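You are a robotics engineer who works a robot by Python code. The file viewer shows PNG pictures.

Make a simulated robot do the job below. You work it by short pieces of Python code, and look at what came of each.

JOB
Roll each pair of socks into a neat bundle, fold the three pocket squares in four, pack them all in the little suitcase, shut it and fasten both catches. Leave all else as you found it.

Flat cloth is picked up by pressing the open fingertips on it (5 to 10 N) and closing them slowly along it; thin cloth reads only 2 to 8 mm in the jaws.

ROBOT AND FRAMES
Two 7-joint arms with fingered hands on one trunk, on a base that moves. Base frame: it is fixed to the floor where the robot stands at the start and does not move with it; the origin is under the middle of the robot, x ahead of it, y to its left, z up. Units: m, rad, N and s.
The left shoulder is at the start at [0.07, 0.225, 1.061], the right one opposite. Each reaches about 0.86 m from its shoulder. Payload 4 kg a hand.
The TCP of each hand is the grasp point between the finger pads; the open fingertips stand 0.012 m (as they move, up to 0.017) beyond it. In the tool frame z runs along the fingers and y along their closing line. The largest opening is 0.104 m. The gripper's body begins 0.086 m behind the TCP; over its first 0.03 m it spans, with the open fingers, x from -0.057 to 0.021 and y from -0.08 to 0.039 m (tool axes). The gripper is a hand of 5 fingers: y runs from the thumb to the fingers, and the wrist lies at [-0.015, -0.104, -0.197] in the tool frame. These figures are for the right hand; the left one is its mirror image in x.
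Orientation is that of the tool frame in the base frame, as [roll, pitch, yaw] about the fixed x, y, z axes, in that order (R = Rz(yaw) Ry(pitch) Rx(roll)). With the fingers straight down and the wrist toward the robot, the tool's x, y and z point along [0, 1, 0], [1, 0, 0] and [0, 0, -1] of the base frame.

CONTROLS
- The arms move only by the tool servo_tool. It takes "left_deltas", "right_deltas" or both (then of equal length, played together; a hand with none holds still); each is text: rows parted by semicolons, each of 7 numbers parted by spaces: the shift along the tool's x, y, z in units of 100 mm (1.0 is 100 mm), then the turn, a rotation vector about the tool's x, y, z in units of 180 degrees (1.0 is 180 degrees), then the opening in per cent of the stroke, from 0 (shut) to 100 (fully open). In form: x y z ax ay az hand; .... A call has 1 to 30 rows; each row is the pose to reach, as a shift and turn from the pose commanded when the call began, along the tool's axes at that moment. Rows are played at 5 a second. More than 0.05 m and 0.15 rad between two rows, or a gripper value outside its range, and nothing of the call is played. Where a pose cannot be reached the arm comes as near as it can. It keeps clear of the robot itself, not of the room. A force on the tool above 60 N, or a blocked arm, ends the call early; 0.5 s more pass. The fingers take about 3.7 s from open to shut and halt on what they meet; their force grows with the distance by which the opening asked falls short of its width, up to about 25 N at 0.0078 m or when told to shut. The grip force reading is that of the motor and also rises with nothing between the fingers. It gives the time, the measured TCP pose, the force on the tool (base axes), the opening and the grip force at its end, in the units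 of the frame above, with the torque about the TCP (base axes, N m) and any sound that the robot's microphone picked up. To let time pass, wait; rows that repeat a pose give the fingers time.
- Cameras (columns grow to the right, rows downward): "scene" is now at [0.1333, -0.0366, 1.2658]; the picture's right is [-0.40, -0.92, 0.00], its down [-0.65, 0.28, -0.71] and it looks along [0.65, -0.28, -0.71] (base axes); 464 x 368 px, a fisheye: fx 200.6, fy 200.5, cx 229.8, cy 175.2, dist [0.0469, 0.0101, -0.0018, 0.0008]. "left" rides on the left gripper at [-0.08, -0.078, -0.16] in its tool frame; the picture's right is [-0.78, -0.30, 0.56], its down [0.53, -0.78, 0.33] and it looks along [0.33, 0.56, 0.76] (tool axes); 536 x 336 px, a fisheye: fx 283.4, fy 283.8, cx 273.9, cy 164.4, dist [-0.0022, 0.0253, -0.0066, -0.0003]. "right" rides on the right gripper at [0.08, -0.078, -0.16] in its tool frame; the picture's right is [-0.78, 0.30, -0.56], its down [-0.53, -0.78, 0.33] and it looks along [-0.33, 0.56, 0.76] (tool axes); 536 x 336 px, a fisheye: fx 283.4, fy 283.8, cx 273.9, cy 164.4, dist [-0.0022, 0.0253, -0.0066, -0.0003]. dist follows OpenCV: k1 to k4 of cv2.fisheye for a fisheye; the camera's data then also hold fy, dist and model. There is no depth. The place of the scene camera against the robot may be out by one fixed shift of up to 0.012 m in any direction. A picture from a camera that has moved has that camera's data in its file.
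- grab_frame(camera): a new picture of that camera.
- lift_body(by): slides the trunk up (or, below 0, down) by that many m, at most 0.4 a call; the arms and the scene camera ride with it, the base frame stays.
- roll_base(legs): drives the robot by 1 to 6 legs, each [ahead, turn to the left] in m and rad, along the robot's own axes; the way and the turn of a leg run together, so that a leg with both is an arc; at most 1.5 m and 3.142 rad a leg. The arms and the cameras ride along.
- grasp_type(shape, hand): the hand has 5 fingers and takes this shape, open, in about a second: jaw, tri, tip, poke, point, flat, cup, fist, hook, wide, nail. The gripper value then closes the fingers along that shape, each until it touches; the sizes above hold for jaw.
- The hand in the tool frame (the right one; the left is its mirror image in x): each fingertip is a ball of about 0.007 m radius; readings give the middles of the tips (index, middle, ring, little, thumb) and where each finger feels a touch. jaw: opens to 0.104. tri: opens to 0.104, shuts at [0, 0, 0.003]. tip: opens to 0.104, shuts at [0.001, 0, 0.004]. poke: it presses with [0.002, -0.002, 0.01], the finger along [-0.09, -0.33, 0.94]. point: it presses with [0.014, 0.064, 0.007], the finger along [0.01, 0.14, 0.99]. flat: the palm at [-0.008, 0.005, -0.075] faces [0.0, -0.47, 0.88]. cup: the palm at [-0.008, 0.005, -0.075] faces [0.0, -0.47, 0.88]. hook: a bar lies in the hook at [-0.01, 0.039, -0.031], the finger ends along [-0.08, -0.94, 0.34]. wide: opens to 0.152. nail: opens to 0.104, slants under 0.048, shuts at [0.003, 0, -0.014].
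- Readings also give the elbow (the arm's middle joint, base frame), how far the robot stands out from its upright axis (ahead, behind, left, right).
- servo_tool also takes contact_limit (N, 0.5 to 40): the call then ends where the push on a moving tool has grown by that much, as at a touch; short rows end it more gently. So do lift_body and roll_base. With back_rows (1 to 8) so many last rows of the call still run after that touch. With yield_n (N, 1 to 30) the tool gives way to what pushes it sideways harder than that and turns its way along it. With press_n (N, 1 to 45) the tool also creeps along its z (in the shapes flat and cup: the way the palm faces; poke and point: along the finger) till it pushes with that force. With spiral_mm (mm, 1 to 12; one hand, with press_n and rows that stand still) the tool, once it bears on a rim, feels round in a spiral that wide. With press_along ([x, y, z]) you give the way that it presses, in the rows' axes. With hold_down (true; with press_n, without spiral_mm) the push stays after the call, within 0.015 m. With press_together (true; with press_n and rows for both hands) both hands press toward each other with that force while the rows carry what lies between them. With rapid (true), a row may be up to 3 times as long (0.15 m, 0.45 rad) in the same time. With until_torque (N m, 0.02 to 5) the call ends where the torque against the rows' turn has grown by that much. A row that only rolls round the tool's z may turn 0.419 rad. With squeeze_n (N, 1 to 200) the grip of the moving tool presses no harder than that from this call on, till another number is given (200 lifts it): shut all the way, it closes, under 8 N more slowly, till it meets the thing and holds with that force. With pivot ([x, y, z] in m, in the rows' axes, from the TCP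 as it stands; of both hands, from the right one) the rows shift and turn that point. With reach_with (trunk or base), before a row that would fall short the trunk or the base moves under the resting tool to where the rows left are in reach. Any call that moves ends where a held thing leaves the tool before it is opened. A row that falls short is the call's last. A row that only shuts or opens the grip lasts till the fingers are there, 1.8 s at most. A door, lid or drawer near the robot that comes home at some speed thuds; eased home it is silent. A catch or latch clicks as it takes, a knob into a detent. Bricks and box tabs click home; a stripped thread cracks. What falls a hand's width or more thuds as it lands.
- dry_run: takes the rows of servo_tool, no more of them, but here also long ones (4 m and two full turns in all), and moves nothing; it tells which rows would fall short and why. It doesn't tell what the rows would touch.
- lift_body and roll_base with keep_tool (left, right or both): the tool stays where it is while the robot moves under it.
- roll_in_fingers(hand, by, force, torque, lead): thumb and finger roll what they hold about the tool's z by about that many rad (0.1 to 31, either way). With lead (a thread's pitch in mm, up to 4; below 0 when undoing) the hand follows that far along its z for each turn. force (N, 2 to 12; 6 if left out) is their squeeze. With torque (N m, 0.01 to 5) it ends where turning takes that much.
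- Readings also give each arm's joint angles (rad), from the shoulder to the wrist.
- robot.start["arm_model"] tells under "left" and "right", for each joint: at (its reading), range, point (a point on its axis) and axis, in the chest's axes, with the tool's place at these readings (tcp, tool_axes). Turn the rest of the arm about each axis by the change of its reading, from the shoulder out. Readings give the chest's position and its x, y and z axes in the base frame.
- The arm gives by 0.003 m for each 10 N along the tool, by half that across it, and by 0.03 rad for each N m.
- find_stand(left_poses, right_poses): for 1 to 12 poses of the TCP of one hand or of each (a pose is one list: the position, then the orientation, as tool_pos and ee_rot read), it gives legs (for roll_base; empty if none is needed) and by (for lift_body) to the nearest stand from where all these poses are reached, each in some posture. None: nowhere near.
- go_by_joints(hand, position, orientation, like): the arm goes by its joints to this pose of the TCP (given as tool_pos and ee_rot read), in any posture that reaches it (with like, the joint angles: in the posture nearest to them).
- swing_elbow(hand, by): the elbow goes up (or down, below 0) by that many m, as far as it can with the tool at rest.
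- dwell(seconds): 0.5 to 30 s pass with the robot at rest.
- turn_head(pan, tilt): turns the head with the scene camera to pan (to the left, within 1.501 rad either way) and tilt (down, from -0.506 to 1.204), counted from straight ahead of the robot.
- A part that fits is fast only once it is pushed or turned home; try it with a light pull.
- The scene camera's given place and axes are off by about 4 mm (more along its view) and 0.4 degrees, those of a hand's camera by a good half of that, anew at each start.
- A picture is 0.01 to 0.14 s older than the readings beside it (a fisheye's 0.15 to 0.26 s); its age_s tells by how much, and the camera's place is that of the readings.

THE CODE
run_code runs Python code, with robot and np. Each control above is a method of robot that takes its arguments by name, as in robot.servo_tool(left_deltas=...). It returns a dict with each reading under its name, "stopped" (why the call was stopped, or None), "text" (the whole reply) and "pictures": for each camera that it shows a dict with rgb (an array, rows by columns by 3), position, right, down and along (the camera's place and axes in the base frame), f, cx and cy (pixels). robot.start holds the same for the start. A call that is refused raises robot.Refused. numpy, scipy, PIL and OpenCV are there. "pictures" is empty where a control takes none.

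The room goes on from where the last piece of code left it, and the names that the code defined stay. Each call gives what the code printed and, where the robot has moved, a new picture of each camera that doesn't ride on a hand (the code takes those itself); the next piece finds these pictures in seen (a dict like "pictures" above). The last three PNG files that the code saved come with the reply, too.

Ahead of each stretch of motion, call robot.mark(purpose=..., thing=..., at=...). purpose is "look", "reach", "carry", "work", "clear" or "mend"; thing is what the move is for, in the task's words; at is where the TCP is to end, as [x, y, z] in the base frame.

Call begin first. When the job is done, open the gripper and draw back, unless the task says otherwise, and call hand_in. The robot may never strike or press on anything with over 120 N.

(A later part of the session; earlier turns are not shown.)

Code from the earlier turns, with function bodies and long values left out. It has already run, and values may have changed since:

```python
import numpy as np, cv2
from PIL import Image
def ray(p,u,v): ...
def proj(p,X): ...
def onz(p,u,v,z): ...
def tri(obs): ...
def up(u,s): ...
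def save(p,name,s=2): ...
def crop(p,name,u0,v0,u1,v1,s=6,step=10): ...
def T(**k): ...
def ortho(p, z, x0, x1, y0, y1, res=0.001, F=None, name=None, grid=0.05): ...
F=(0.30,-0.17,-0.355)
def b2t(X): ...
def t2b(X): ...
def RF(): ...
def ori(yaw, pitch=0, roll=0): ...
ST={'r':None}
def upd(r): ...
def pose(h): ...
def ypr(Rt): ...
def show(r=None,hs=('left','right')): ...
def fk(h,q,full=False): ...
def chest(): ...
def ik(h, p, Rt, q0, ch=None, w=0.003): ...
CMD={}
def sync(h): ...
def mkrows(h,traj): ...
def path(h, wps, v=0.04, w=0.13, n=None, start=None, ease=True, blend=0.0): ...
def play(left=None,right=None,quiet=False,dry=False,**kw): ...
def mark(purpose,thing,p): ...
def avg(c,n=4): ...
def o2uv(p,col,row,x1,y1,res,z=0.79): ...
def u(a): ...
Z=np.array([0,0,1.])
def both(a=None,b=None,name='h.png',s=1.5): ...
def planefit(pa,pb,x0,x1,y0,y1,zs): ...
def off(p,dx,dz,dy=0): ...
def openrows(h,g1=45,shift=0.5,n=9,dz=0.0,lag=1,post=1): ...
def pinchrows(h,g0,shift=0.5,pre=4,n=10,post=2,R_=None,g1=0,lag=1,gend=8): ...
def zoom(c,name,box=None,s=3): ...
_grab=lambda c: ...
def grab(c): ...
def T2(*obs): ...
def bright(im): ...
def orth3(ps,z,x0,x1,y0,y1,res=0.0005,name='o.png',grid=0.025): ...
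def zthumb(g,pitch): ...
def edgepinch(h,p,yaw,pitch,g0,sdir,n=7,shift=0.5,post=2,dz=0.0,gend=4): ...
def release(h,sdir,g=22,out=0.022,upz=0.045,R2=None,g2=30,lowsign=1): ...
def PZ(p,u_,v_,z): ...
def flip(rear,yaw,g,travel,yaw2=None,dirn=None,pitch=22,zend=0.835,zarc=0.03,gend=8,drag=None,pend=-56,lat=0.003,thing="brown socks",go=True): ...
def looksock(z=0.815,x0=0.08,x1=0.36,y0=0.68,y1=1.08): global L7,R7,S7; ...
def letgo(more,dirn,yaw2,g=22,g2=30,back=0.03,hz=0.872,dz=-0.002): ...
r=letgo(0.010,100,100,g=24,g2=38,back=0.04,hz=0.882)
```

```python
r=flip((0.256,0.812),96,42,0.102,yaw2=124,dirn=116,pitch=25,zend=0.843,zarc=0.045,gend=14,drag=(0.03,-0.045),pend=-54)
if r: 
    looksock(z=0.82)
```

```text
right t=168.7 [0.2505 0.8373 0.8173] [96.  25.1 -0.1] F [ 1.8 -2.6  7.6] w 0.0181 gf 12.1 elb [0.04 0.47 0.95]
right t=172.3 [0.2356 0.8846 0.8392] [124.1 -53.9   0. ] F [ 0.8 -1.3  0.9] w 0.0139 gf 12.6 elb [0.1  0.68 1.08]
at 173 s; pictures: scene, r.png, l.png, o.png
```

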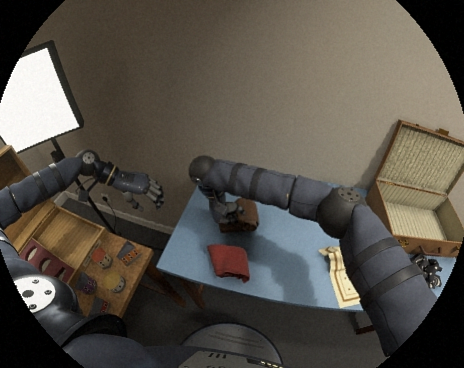

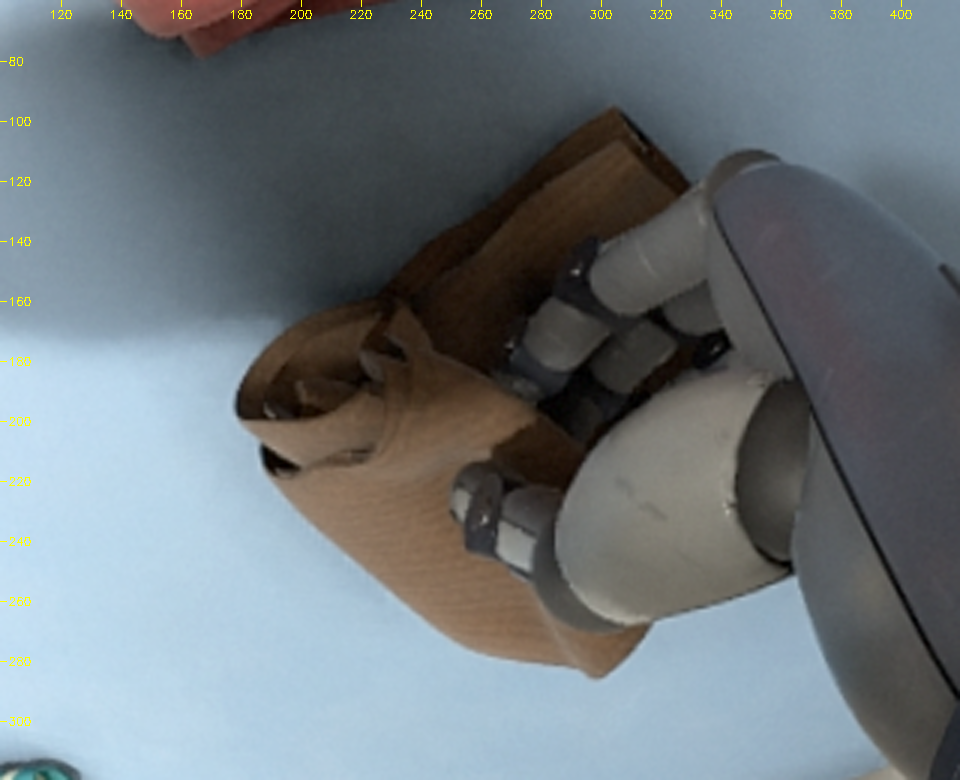

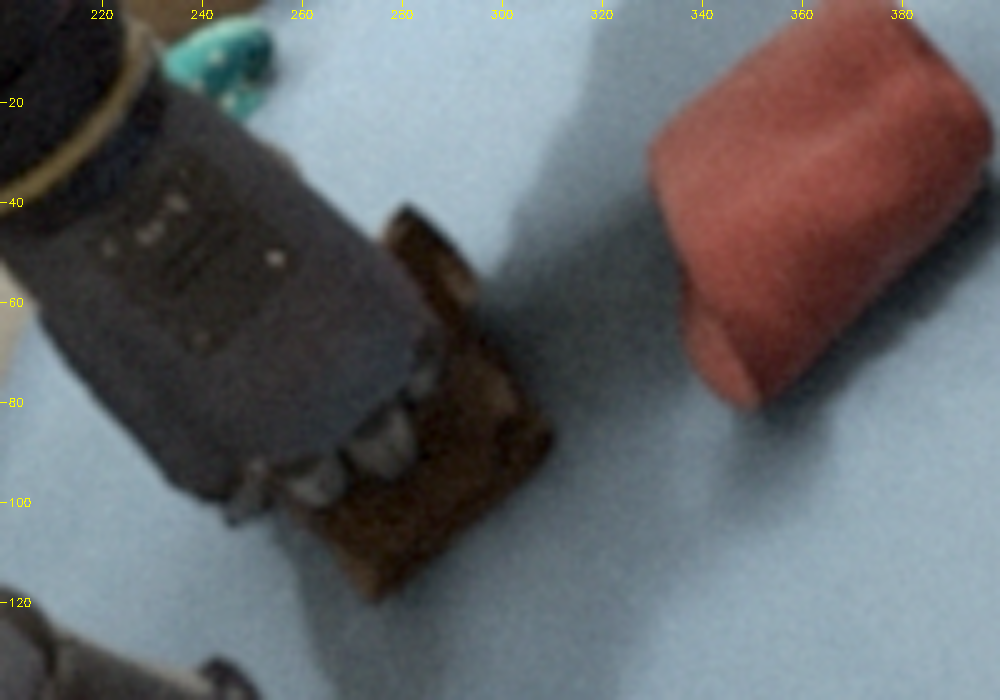

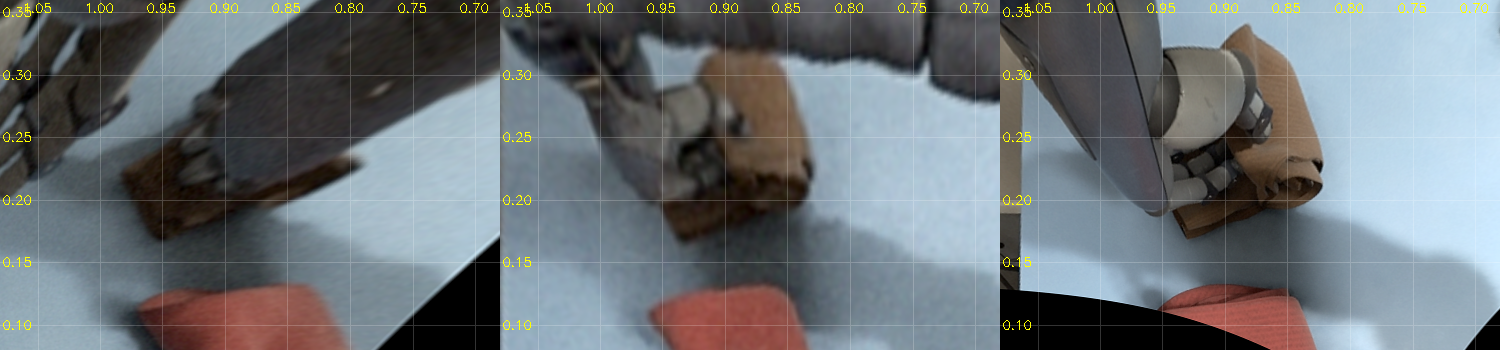

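```python
r=letgo(0.010,116,112,g=30,g2=42,back=0.04,hz=0.888)
looksock(z=0.82)
```

```text
right t=177.4 [0.2496 0.8572 0.8839] [112.   -2.6  -0.2] F [-0.6  1.4 -0.2] w 0.0424 gf 0.1 elb [0.11 0.53 1.06]
at 177 s; pictures: scene, r.png, l.png, o.png
```

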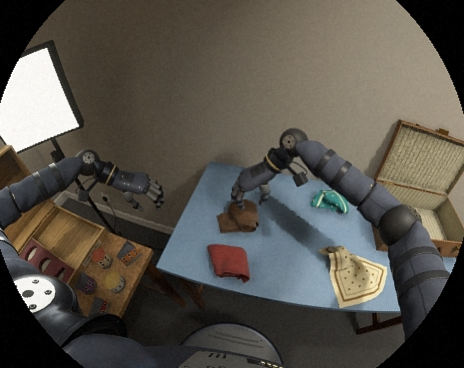

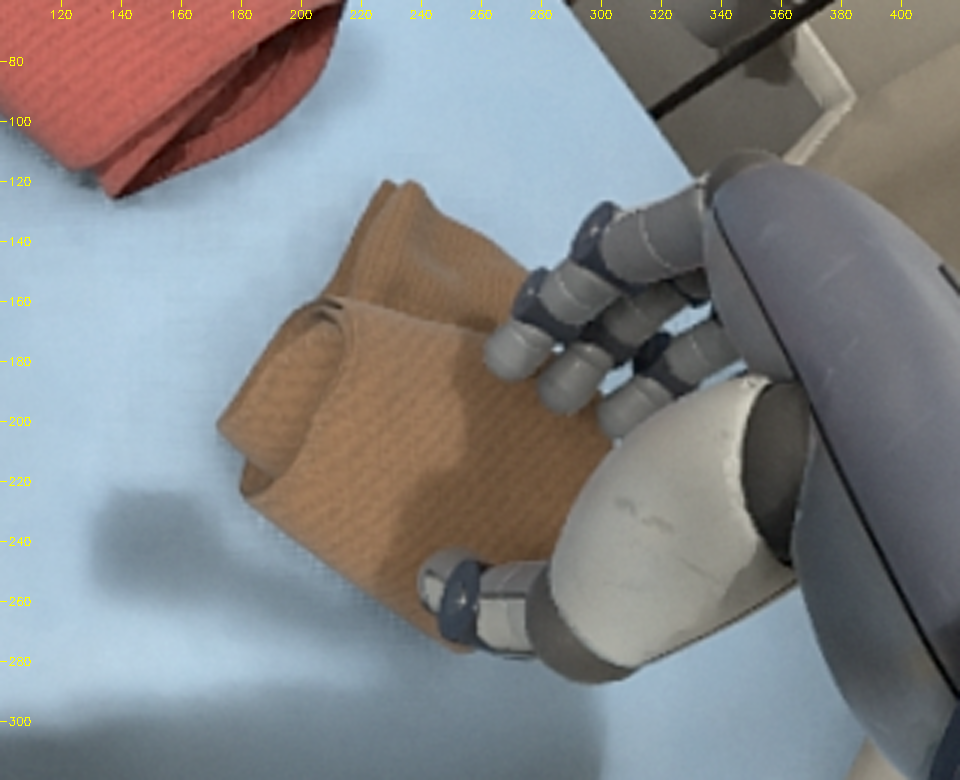

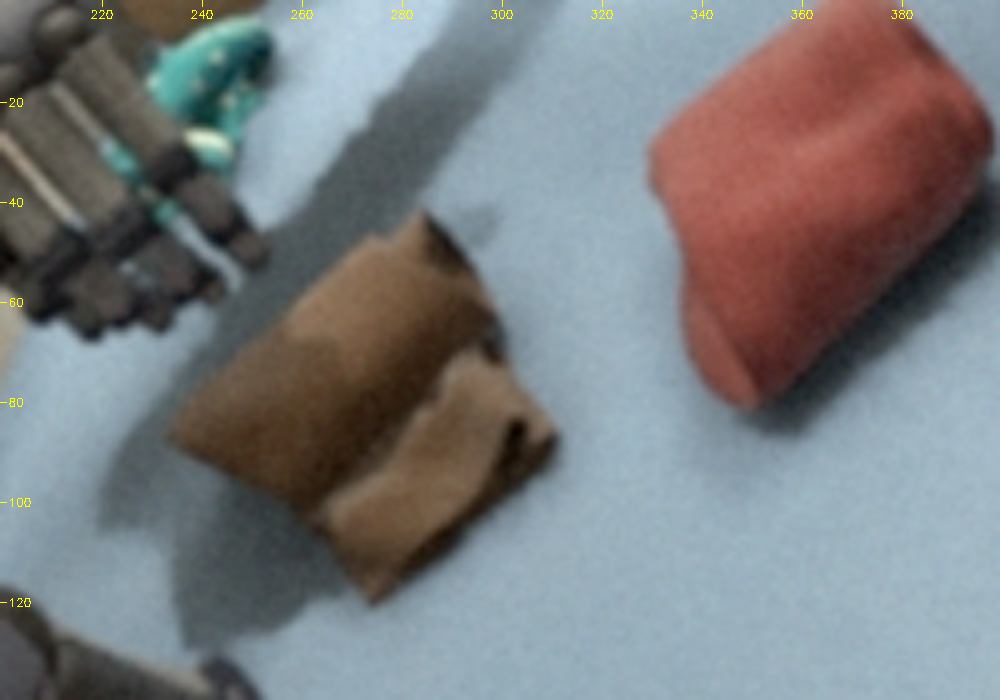

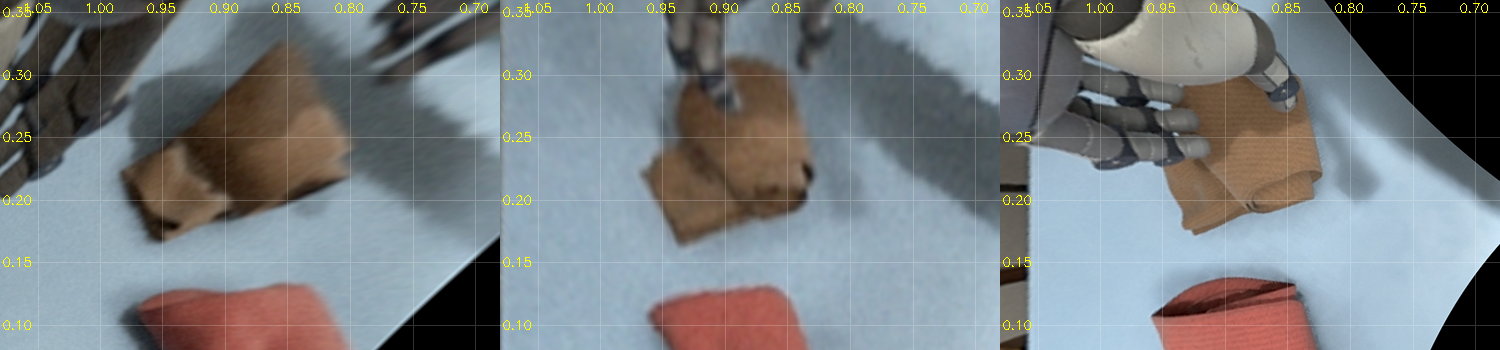

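```python
r=flip((0.254,0.833),104,48,0.102,yaw2=118,dirn=116,pitch=25,zend=0.845,zarc=0.048,gend=17,drag=(0.015,-0.03),pend=-53)
if r: 
    looksock(z=0.82)
```

```text
right t=181.4 [0.2442 0.8608 0.8192] [ 1.041e+02  2.520e+01 -1.000e-01] F [ 1.3 -5.  10.1] w 0.0219 gf 11.8 elb [0.06 0.5  0.96]
right t=184.6 [0.2143 0.9222 0.8437] [118.5 -52.3   0.3] F [ 0.2 -1.5  0.8] w 0.0103 gf 12.0 elb [0.09 0.72 1.09]
at 186 s; pictures: scene, r.png, l.png, o.png
```

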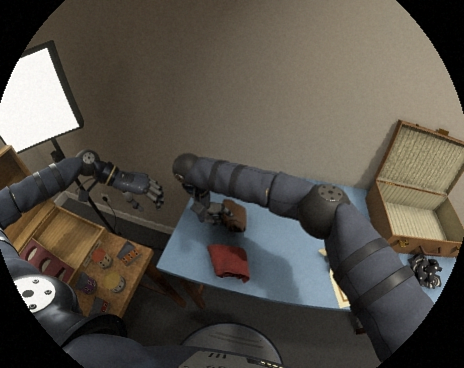

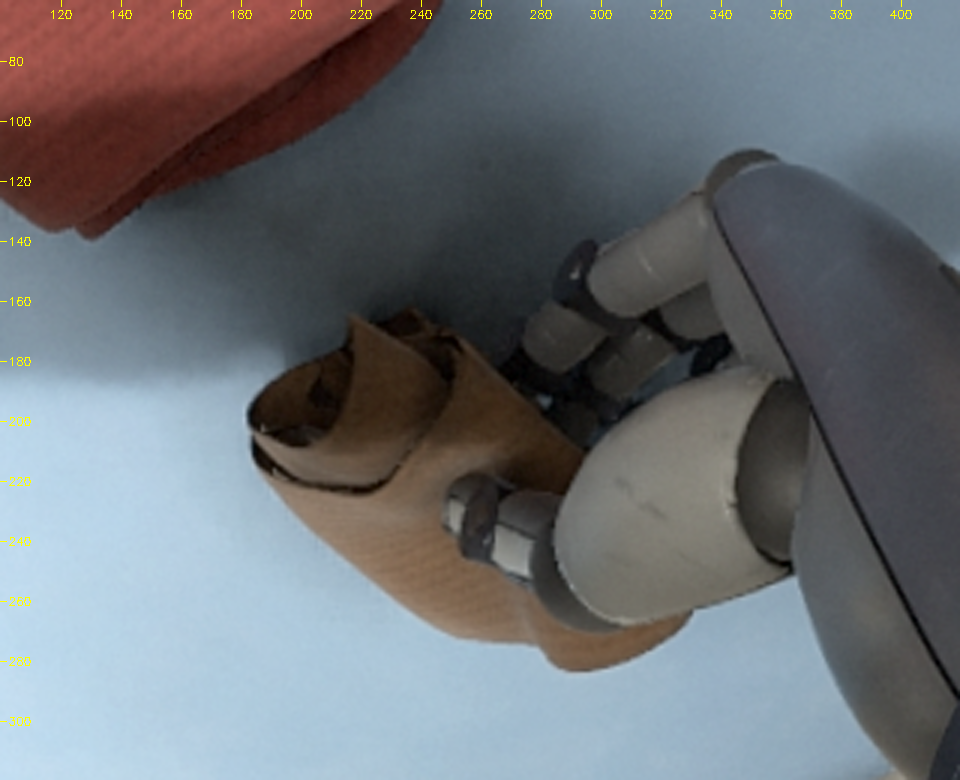

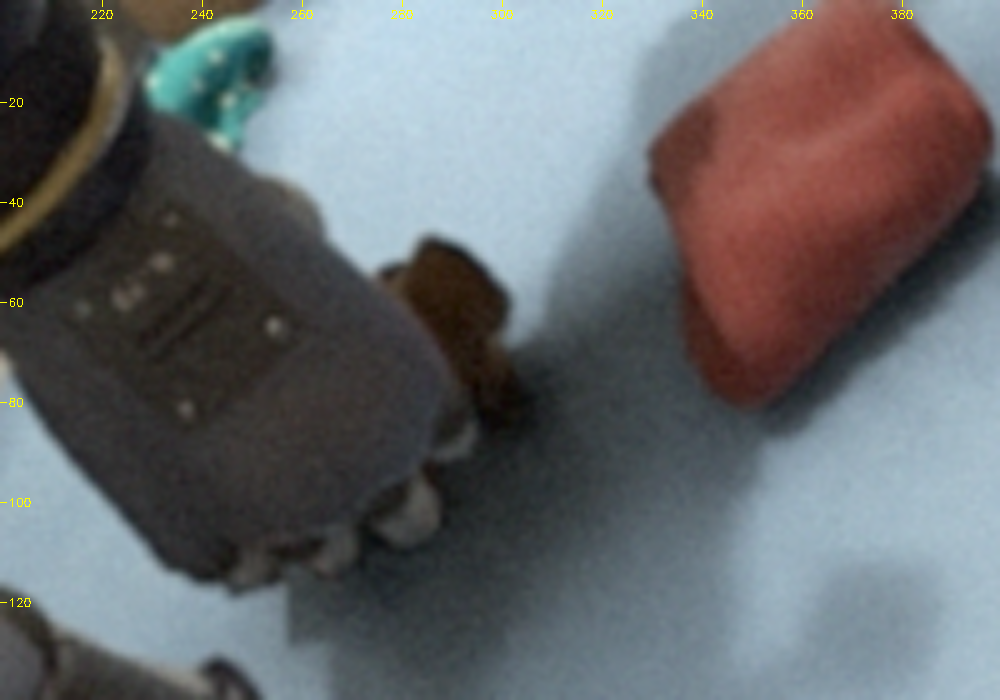

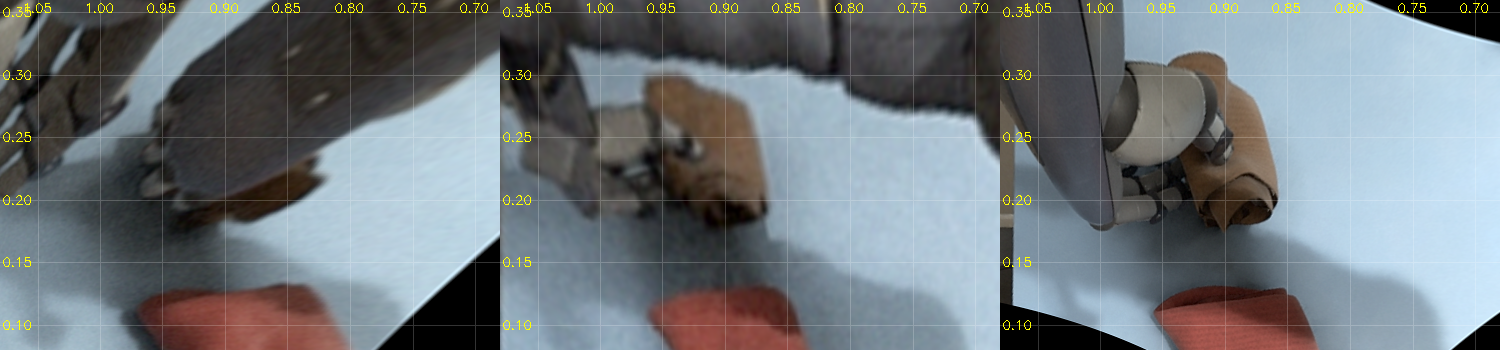

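```python
p,Rt=CMD['right']; yt=Rt.apply([0,1,0])
t=[(p,Rt,10),(p-0.002*yt,Rt,20),(p-0.005*yt,Rt,28),(p-0.008*yt,Rt,34)]
q=t[-1][0]
t+=path('right',[(q+0.006*u(116)+0.015*Z,ori(116,-47),36),(q+0.055*Z,ori(110,-32),38)],v=0.018,start=t[-1])
t+=path('right',[(np.array([0.2,0.75,0.96]),ori(80,-10),30),(np.array([0.17,0.47,0.97]),ori(45,0),28)],start=t[-1],blend=1.5)
d=play(right=t,dry=True)
if 'every row is in reach' in d['text']:
    mark("clear","brown socks",t[-1][0])
    r=play(right=t)
    mark("look","pocket squares",t[-1][0])
    upd(robot.turn_head(pan=-0.15,tilt=0.9))
    S7=avg('scene',3); R7=avg('right',2); L7=grab('left')
    save(R7,'r.png',2)
    orth3([S7],0.802,-0.03,0.53,0.05,1.1,res=0.00075,grid=0.05)
    crop(L7,'l.png',200,0,420,160,s=5,step=20)
```

```text
every row is in reach
right fingertips at the last pose, as now bent (base frame): [[0.633, 0.219, 0.959], [0.638, 0.203, 0.96], [0.641, 0.185, 0.963], [0.649, 0.173, 0.976], [0.612, 0.204, 0.96]]
right t=191.3 [0.1717 0.4667 0.9633] [45.   0.3  0.9] F [-0.4  0.3  0.2] w 0.0314 gf 0.1 elb [-0.17  0.25  1.14]
at 193 s; pictures: scene, r.png, o.png, l.png
```

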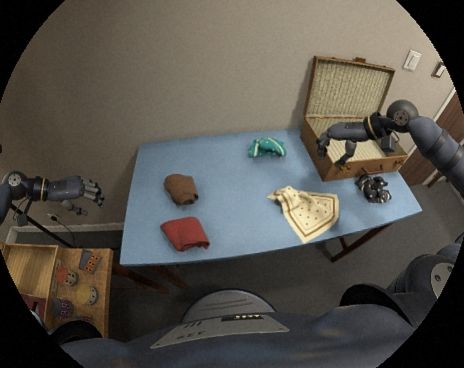

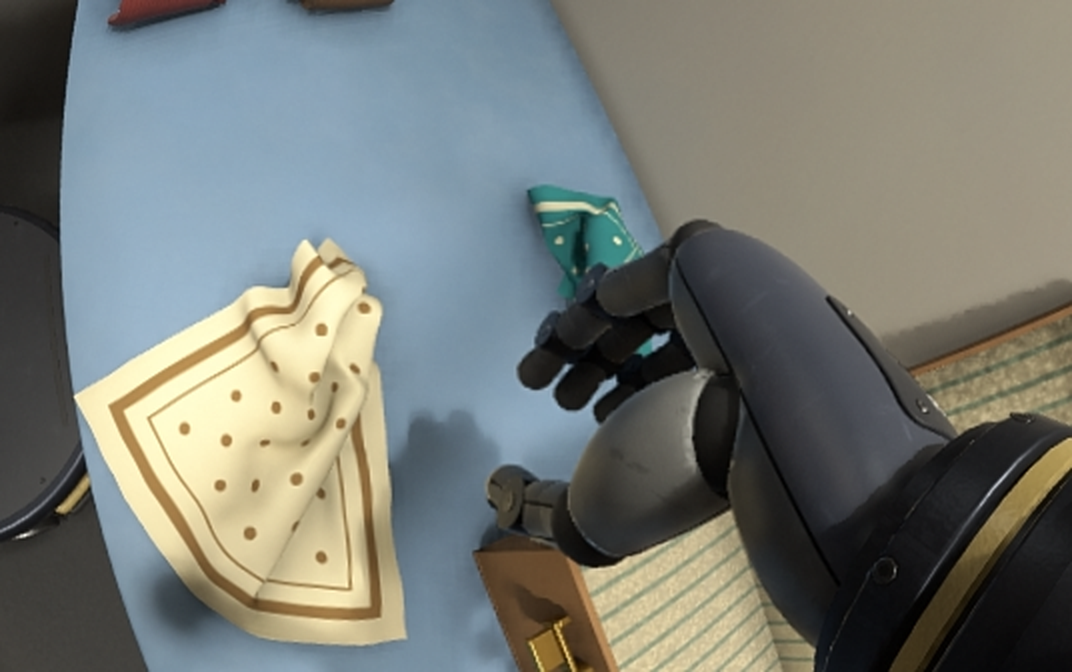

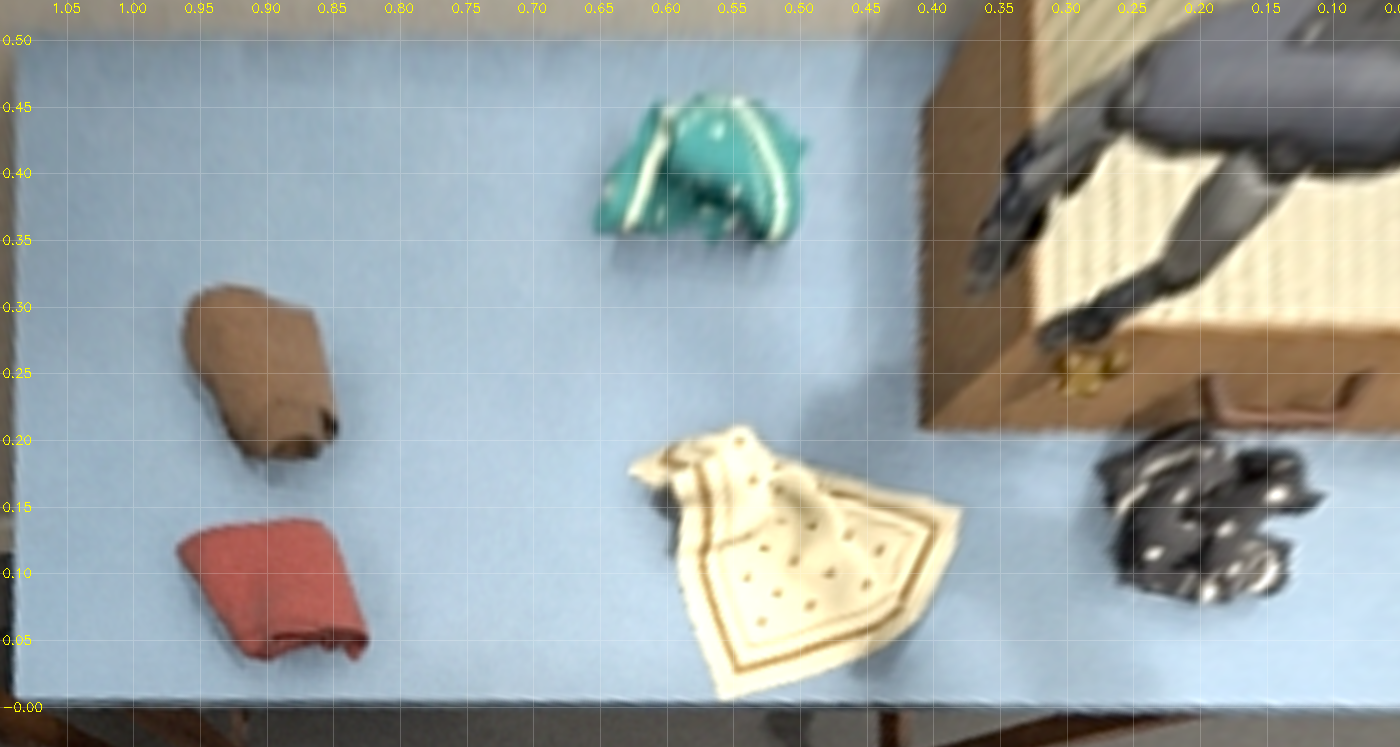

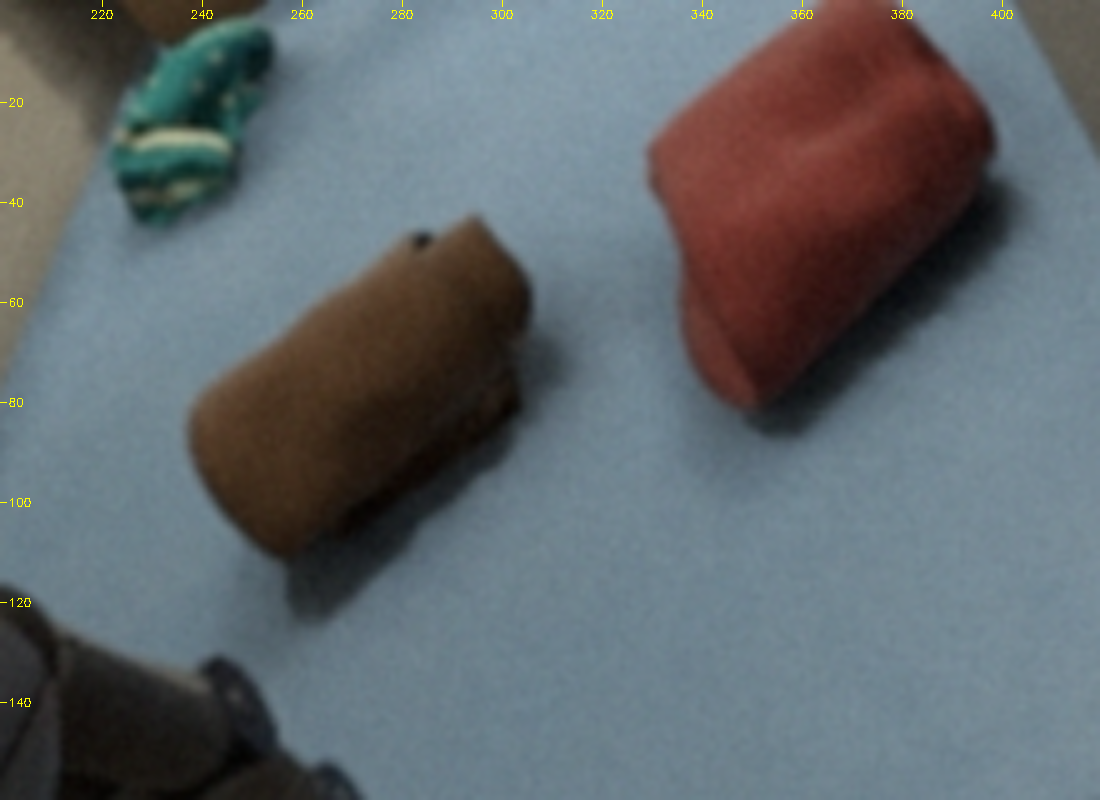

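```python
ZC=0.8012
C1=PZ(R7,up(75,2),up(398,2),ZC); C2=PZ(R7,up(406,2),up(638,2),ZC)
e1=PZ(R7,up(120,2),up(498,2),ZC); e2=PZ(R7,up(290,2),up(641,2),ZC); s1=PZ(R7,up(200,2),up(325,2),ZC); s2=PZ(R7,up(391,2),up(500,2),ZC)
hd_=lambda a,b: np.degrees(np.arctan2(b[1]-a[1],b[0]-a[0]))
print(hd_(C1,e1),hd_(C1,s1),hd_(C2,e2),hd_(C2,s2),np.linalg.norm(C1-C2))
print('case corner'); PZ(R7,up(497,2),up(646,2),0.80)
def P6(p,Rt): return [float(x) for x in np.r_[t2b(p),(RF()*Rt).as_euler('xyz')]]
print(robot.find_stand(left_poses=[P6([0.036,0.538,0.813],ori(-15))],right_poses=[P6([0.132,0.406,0.813],ori(68))]))
q0l=np.array(ST['r']['left_joint angles']); q0r=np.array(ST['r']['right_joint angles'])
for hd in (-0.5,-0.65,-0.8):
    ch=(-0.274,0.80,hd,1.14)
    print(hd,[np.round(x,2) for x in ik('left',[0.036,0.538,0.813],ori(-10),np.array([1.2,0.4,-1.3,1.9,1.3,-1.1,0.3]),ch)],[np.round(x,2) for x in ik('right',[0.132,0.406,0.813],ori(68),np.array([1.2,0.4,-1.3,1.5,1.3,-1.1,-0.3]),ch)])
orth3([R7],ZC,-0.03,0.27,0.33,0.68,res=0.0004,grid=0.025)
```

```text
[0.0075 0.5566 0.8012]
[0.1476 0.3785 0.8012]
[0.021  0.4997 0.8012]
[0.0848 0.402  0.8012]
[0.0872 0.5836 0.8012]
[0.1698 0.4576 0.8012]
-76.69867865997743 18.68138332833652 159.51629679407418 74.34218884049963 0.22665149567815515
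case corner
[0.1998 0.3479 0.8   ]
{'stopped': None, 'text': 'legs: [[0.0, -1.571], [0.075, 0.0], [0.0, 1.571]]\nby: 0.0', 'legs': [[0.0, -1.571], [0.075, 0.0], [0.0, 1.571]], 'by': 0.0, 'pictures': {}}
-0.5 [array([ 1.13, -0.01, -1.64,  1.86,  0.56, -1.99,  2.05]), np.float64(0.0), np.float64(0.0), array([0.14, 0.8 , 1.  ])] [array([ 1.03,  0.67, -1.1 ,  1.38,  1.72, -1.31, -1.15]), np.float64(0.0), np.float64(0.0), array([-0.2 ,  0.29,  1.01])]
-0.65 [array([ 1.22,  0.12, -1.7 ,  1.97,  0.69, -1.99,  2.24]), np.float64(0.0), np.float64(0.0), array([0.18, 0.77, 1.02])] [array([ 1.1 ,  0.42, -1.13,  1.19,  1.69, -1.37, -1.22]), np.float64(0.0), np.float64(0.0), array([-0.2 ,  0.32,  1.01])]
-0.8 [array([ 1.28,  0.26, -1.76,  2.08,  0.78, -1.99,  2.41]), np.float64(0.0), np.float64(0.0), array([0.2 , 0.73, 1.04])] [array([ 1.15,  0.16, -1.15,  0.96,  1.66, -1.42, -1.33]), np.float64(0.0), np.float64(0.0), array([-0.2 ,  0.35,  1.01])]
at 193 s; pictures: scene, o.png
```

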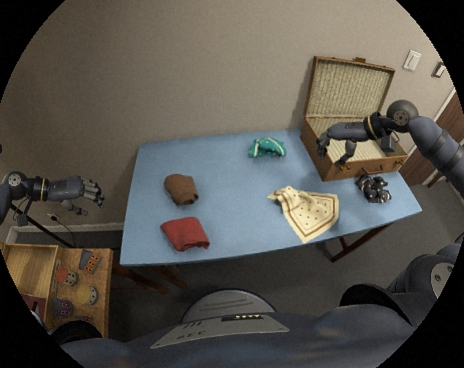

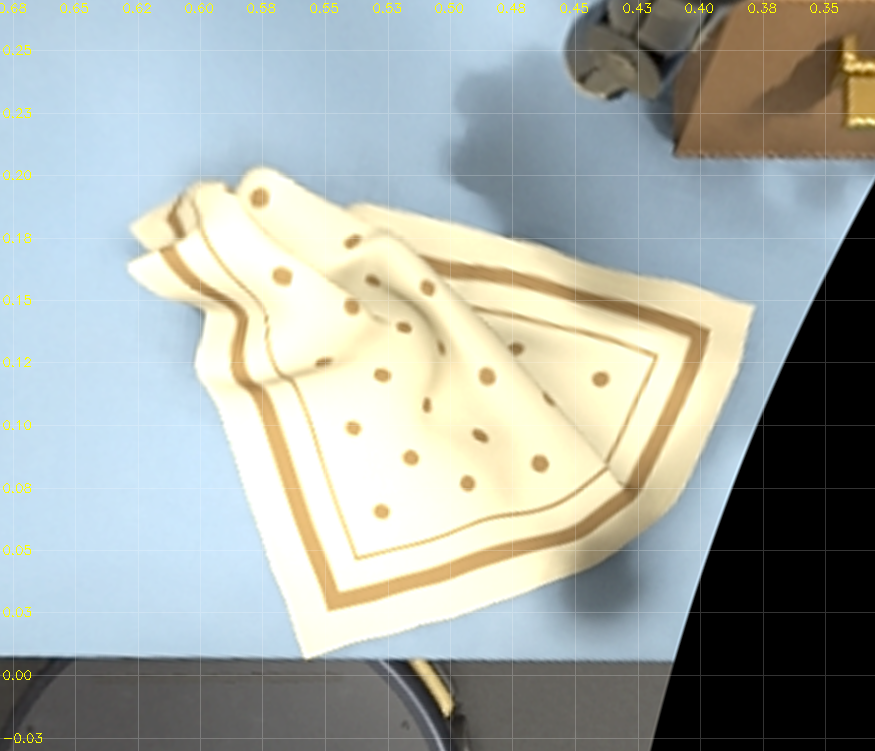

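```python
mark("reach","cream pocket square",(0.03,0.544,0.85))
r=upd(robot.roll_base(legs=[[0,-0.6]],keep_tool='right')); sync('left'); sync('right'); show(r)
def base():
    x,y,hd=ST['r']['robot x, y, heading']; return np.round(np.r_[b2t([x,y,0])[:2],hd-F[2]],4)
print(base())
pL=np.array([0.0307,0.5437,0.85]); pR=np.array([0.1364,0.4085,0.85])
tl=path('left',[(np.array([0.12,0.66,0.93]),ori(-60),25),(pL+0.04*Z,ori(-33),22),(pL,ori(-31),22)],blend=1.5)
tr=path('right',[(pR+0.07*Z+[-0.005,0,0],ori(86,0,-8),22),(pR,ori(90,0,-8),22)],blend=1.5,n=len(tl))
d=play(tl,tr,dry=True)
```

```text
left t=198.2 [0.2745 0.8432 0.8872] [-105.4    9.9   -0.2] F [ 0.  -3.3  0.3] w 0.0448 gf 0.1 elb [0.12 1.2  1.12]
right t=198.2 [0.1678 0.4618 0.9627] [44.4 -0.1  0.9] F [-1.7 -2.   0. ] w 0.0314 gf 0.0 elb [-0.19  0.29  1.1 ]
[-0.2752  0.8056 -0.599 ]
every row is in reach
left fingertips at the last pose, as now bent (base frame): [[0.532, 0.302, 0.846], [0.545, 0.312, 0.846], [0.557, 0.322, 0.85], [0.572, 0.33, 0.862], [0.498, 0.353, 0.847]]
right fingertips at the last pose, as now bent (base frame): [[0.572, 0.188, 0.845], [0.588, 0.182, 0.848], [0.603, 0.176, 0.854], [0.617, 0.175, 0.868], [0.562, 0.145, 0.847]]
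at 198 s; pictures: scene
```

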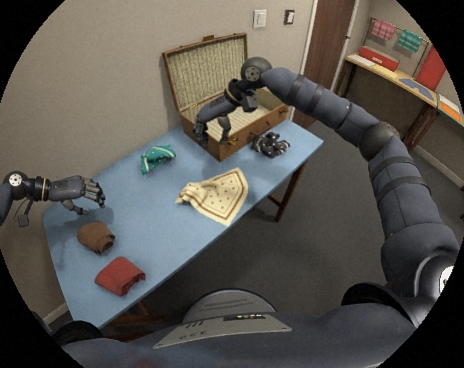

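```python
mark("reach","cream pocket square",pL)
r=play(tl,tr); print(r['left_joint angles'],r['right_joint angles'])
L4,R4=both()
orth3([L4,R4],ZC,-0.03,0.27,0.33,0.63,res=0.0004,grid=0.025)
```

```text
left t=201.2 [0.0306 0.5436 0.8496] [-30.9  -0.1  -0.1] F [ 0.6 -1.7  0.6] w 0.0228 gf 0.1 elb [0.19 0.81 1.04]
right t=201.2 [0.136  0.4085 0.8501] [90.1  0.  -8. ] F [ 0.3 -0.6  0.8] w 0.0243 gf 0.0 elb [-0.19  0.3   1.04]
[1.274, 0.187, -1.648, 2.101, 0.646, -1.843, 1.888] [1.23, 0.478, -1.251, 1.196, 1.876, -1.45, -1.59]
at 201 s; pictures: scene, h.png, o.png
```

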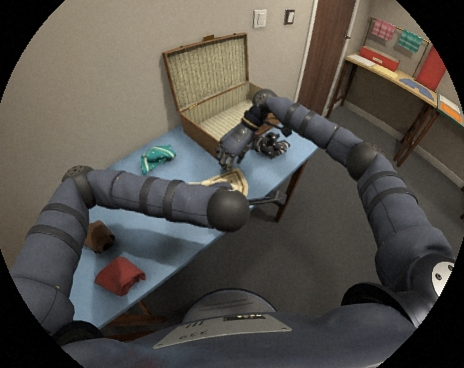

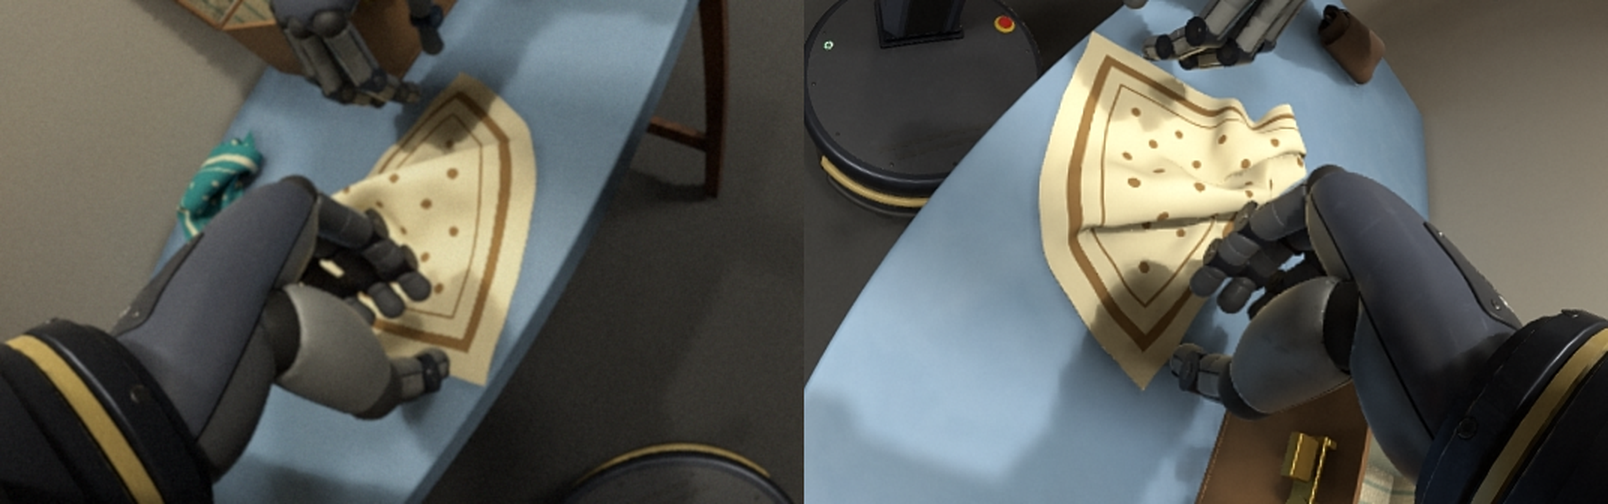

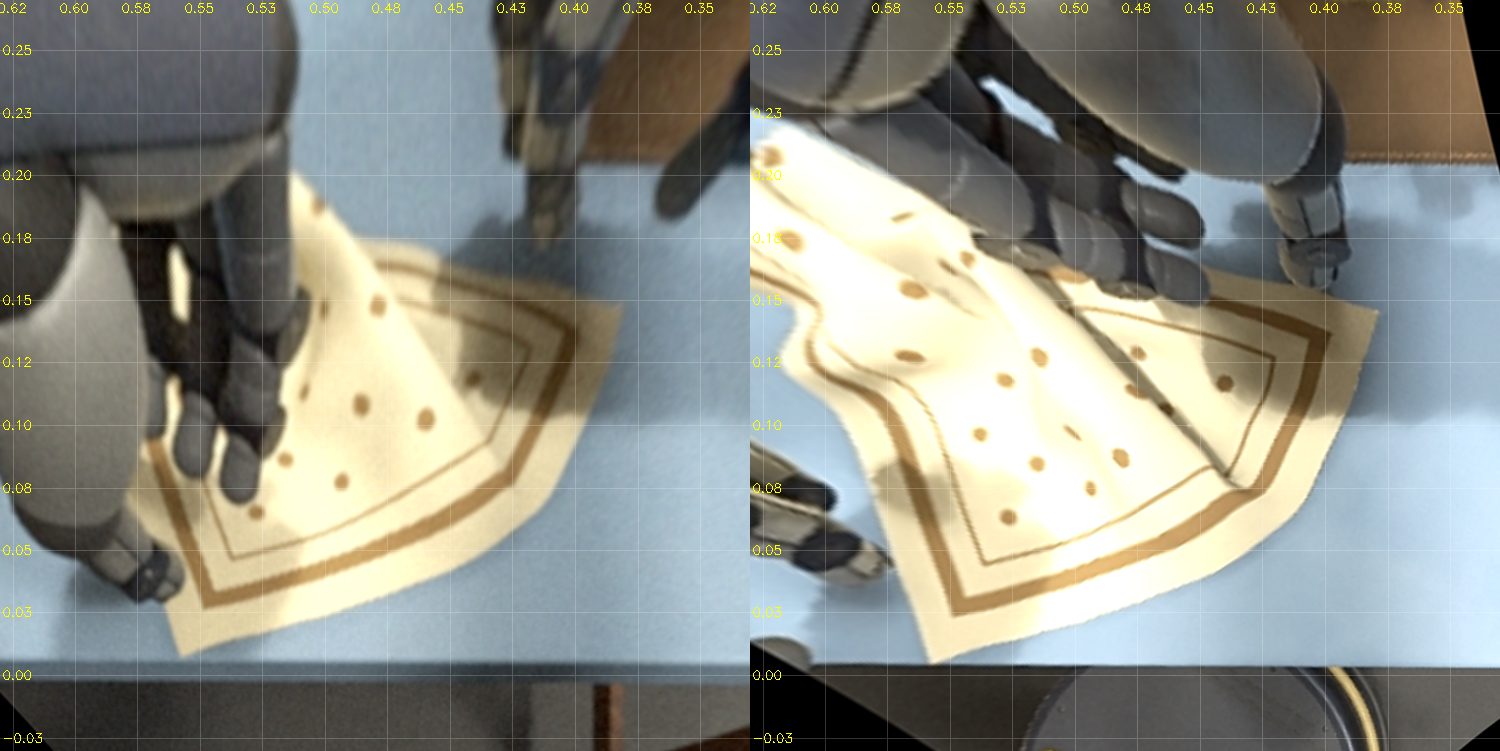

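```python
pL=np.array([0.0312,0.544,0.8145]); pR=np.array([0.1355,0.4085,0.8155])
mark("reach","cream pocket square",pL)
r=play(path('left',[(pL,ori(-31),22)],n=3),path('right',[(pR,ori(90,0,-8),22)],n=3),quiet=True)
mark("work","cream pocket square",pL)
r=play(pinchrows('left',22,shift=0.35,n=7,gend=3),pinchrows('right',22,shift=0.35,n=7,gend=3),press_n=6,squeeze_n=20)
print(r['left_fingertips'],r['right_fingertips'])
def zoom2(name='h.png',box=(150,110,390,310),s=3):
    a=grab('left'); b=grab('right')
    im=np.hstack([p['rgb'][box[1]:box[3],box[0]:box[2]] for p in (a,b)])
    Image.fromarray(im).resize((im.shape[1]*s,im.shape[0]*s),Image.LANCZOS).save(name); return a,b
L4,R4=zoom2()
```

```text
left t=206.0 [0.0361 0.5404 0.8116] [-31.   -0.   -0.2] F [-0.3  0.5  4.7] w 0.0067 gf 20.4 elb [0.19 0.81 1.02]
right t=206.0 [0.1369 0.4153 0.8126] [90.   0.1 -8.2] F [ 0.5 -2.5  7.3] w 0.0065 gf 19.8 elb [-0.19  0.31  1.02]
   right_touch [[0.0099, 0.0085, 0.0108], None, None, None, None]
[[-0.0058, 0.0113, 0.0032], [0.0106, 0.0092, 0.0029], [0.0274, 0.0081, 0.0003], [0.0433, 0.0086, -0.0126], [-0.001, -0.0036, 0.0007]] [[0.0058, 0.0092, 0.0026], [-0.0109, 0.0076, 0.0027], [-0.0279, 0.0065, -0.0004], [-0.0427, 0.008, -0.0117], [0.0013, -0.0041, 0.0007]]
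at 206 s; pictures: scene, h.png
```

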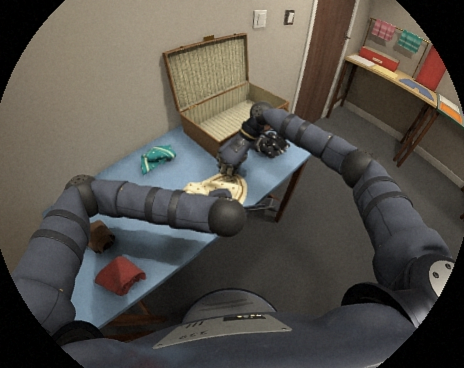

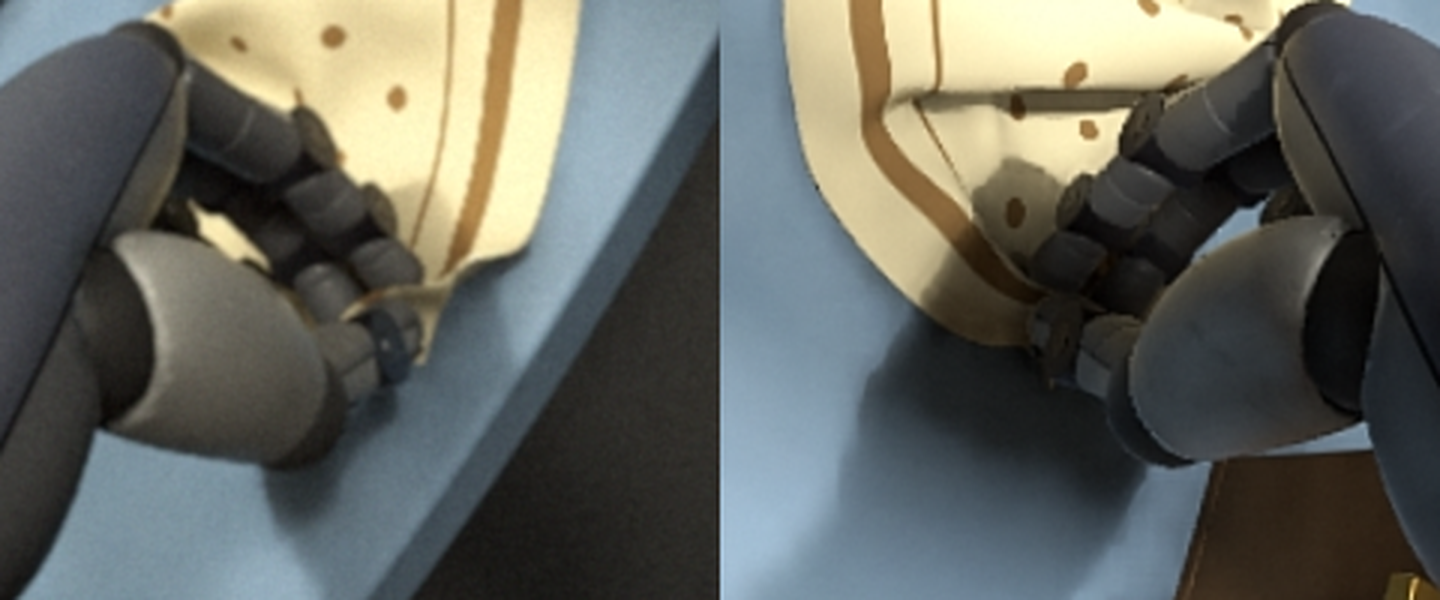

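```python
a=CMD['left'][0].copy(); b=CMD['right'][0].copy()
tl=path('left',[(a+[0.002,0.004,0.05],ori(-33,3),0),(np.array([0.075,0.555,0.96]),ori(-48,14),0),(np.array([0.169,0.535,1.085]),ori(-68,25),0)],n=14,blend=1.2)
tr=path('right',[(b+[-0.002,-0.004,0.05],ori(84,3,-6),0),(np.array([0.122,0.385,0.96]),ori(56,14,0),0),(np.array([0.098,0.367,1.085]),ori(22,25),0)],n=14,blend=1.2)
print([round(np.linalg.norm(x[0]-y[0]),3) for x,y in zip(tl,tr)])
d=play(tl,tr,dry=True)
if 'every row is in reach' in d['text']:
    mark("carry","cream pocket square",tl[-1][0])
    r=play(tl,tr); L4,R4=both(); S7=grab('scene'); save(S7,'s.png',3)
```

```text
[np.float64(0.162), np.float64(0.164), np.float64(0.165), np.float64(0.167), np.float64(0.168), np.float64(0.17), np.float64(0.17), np.float64(0.17), np.float64(0.169), np.float64(0.169), np.float64(0.17), np.float64(0.174), np.float64(0.179), np.float64(0.182)]
every row is in reach
left fingertips at the last pose, as now bent (base frame): [[0.639, 0.26, 1.084], [0.656, 0.263, 1.084], [0.672, 0.266, 1.085], [0.687, 0.27, 1.097], [0.643, 0.274, 1.08]]
right fingertips at the last pose, as now bent (base frame): [[0.529, 0.147, 1.082], [0.528, 0.13, 1.082], [0.526, 0.113, 1.084], [0.523, 0.097, 1.095], [0.516, 0.141, 1.079]]
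left t=210.0 [0.1694 0.534  1.0818] [-68.1  24.8   0.3] F [-0.5 -1.3  0.2] w 0.0061 gf 19.6 elb [0.24 0.98 1.16]
right t=210.0 [0.0983 0.3674 1.0813] [22.2 25.  -0.1] F [ 0.2 -1.2  0.5] w 0.0042 gf 9.3 elb [-0.35  0.25  1.11]
at 211 s; pictures: scene, h.png, s.png
```

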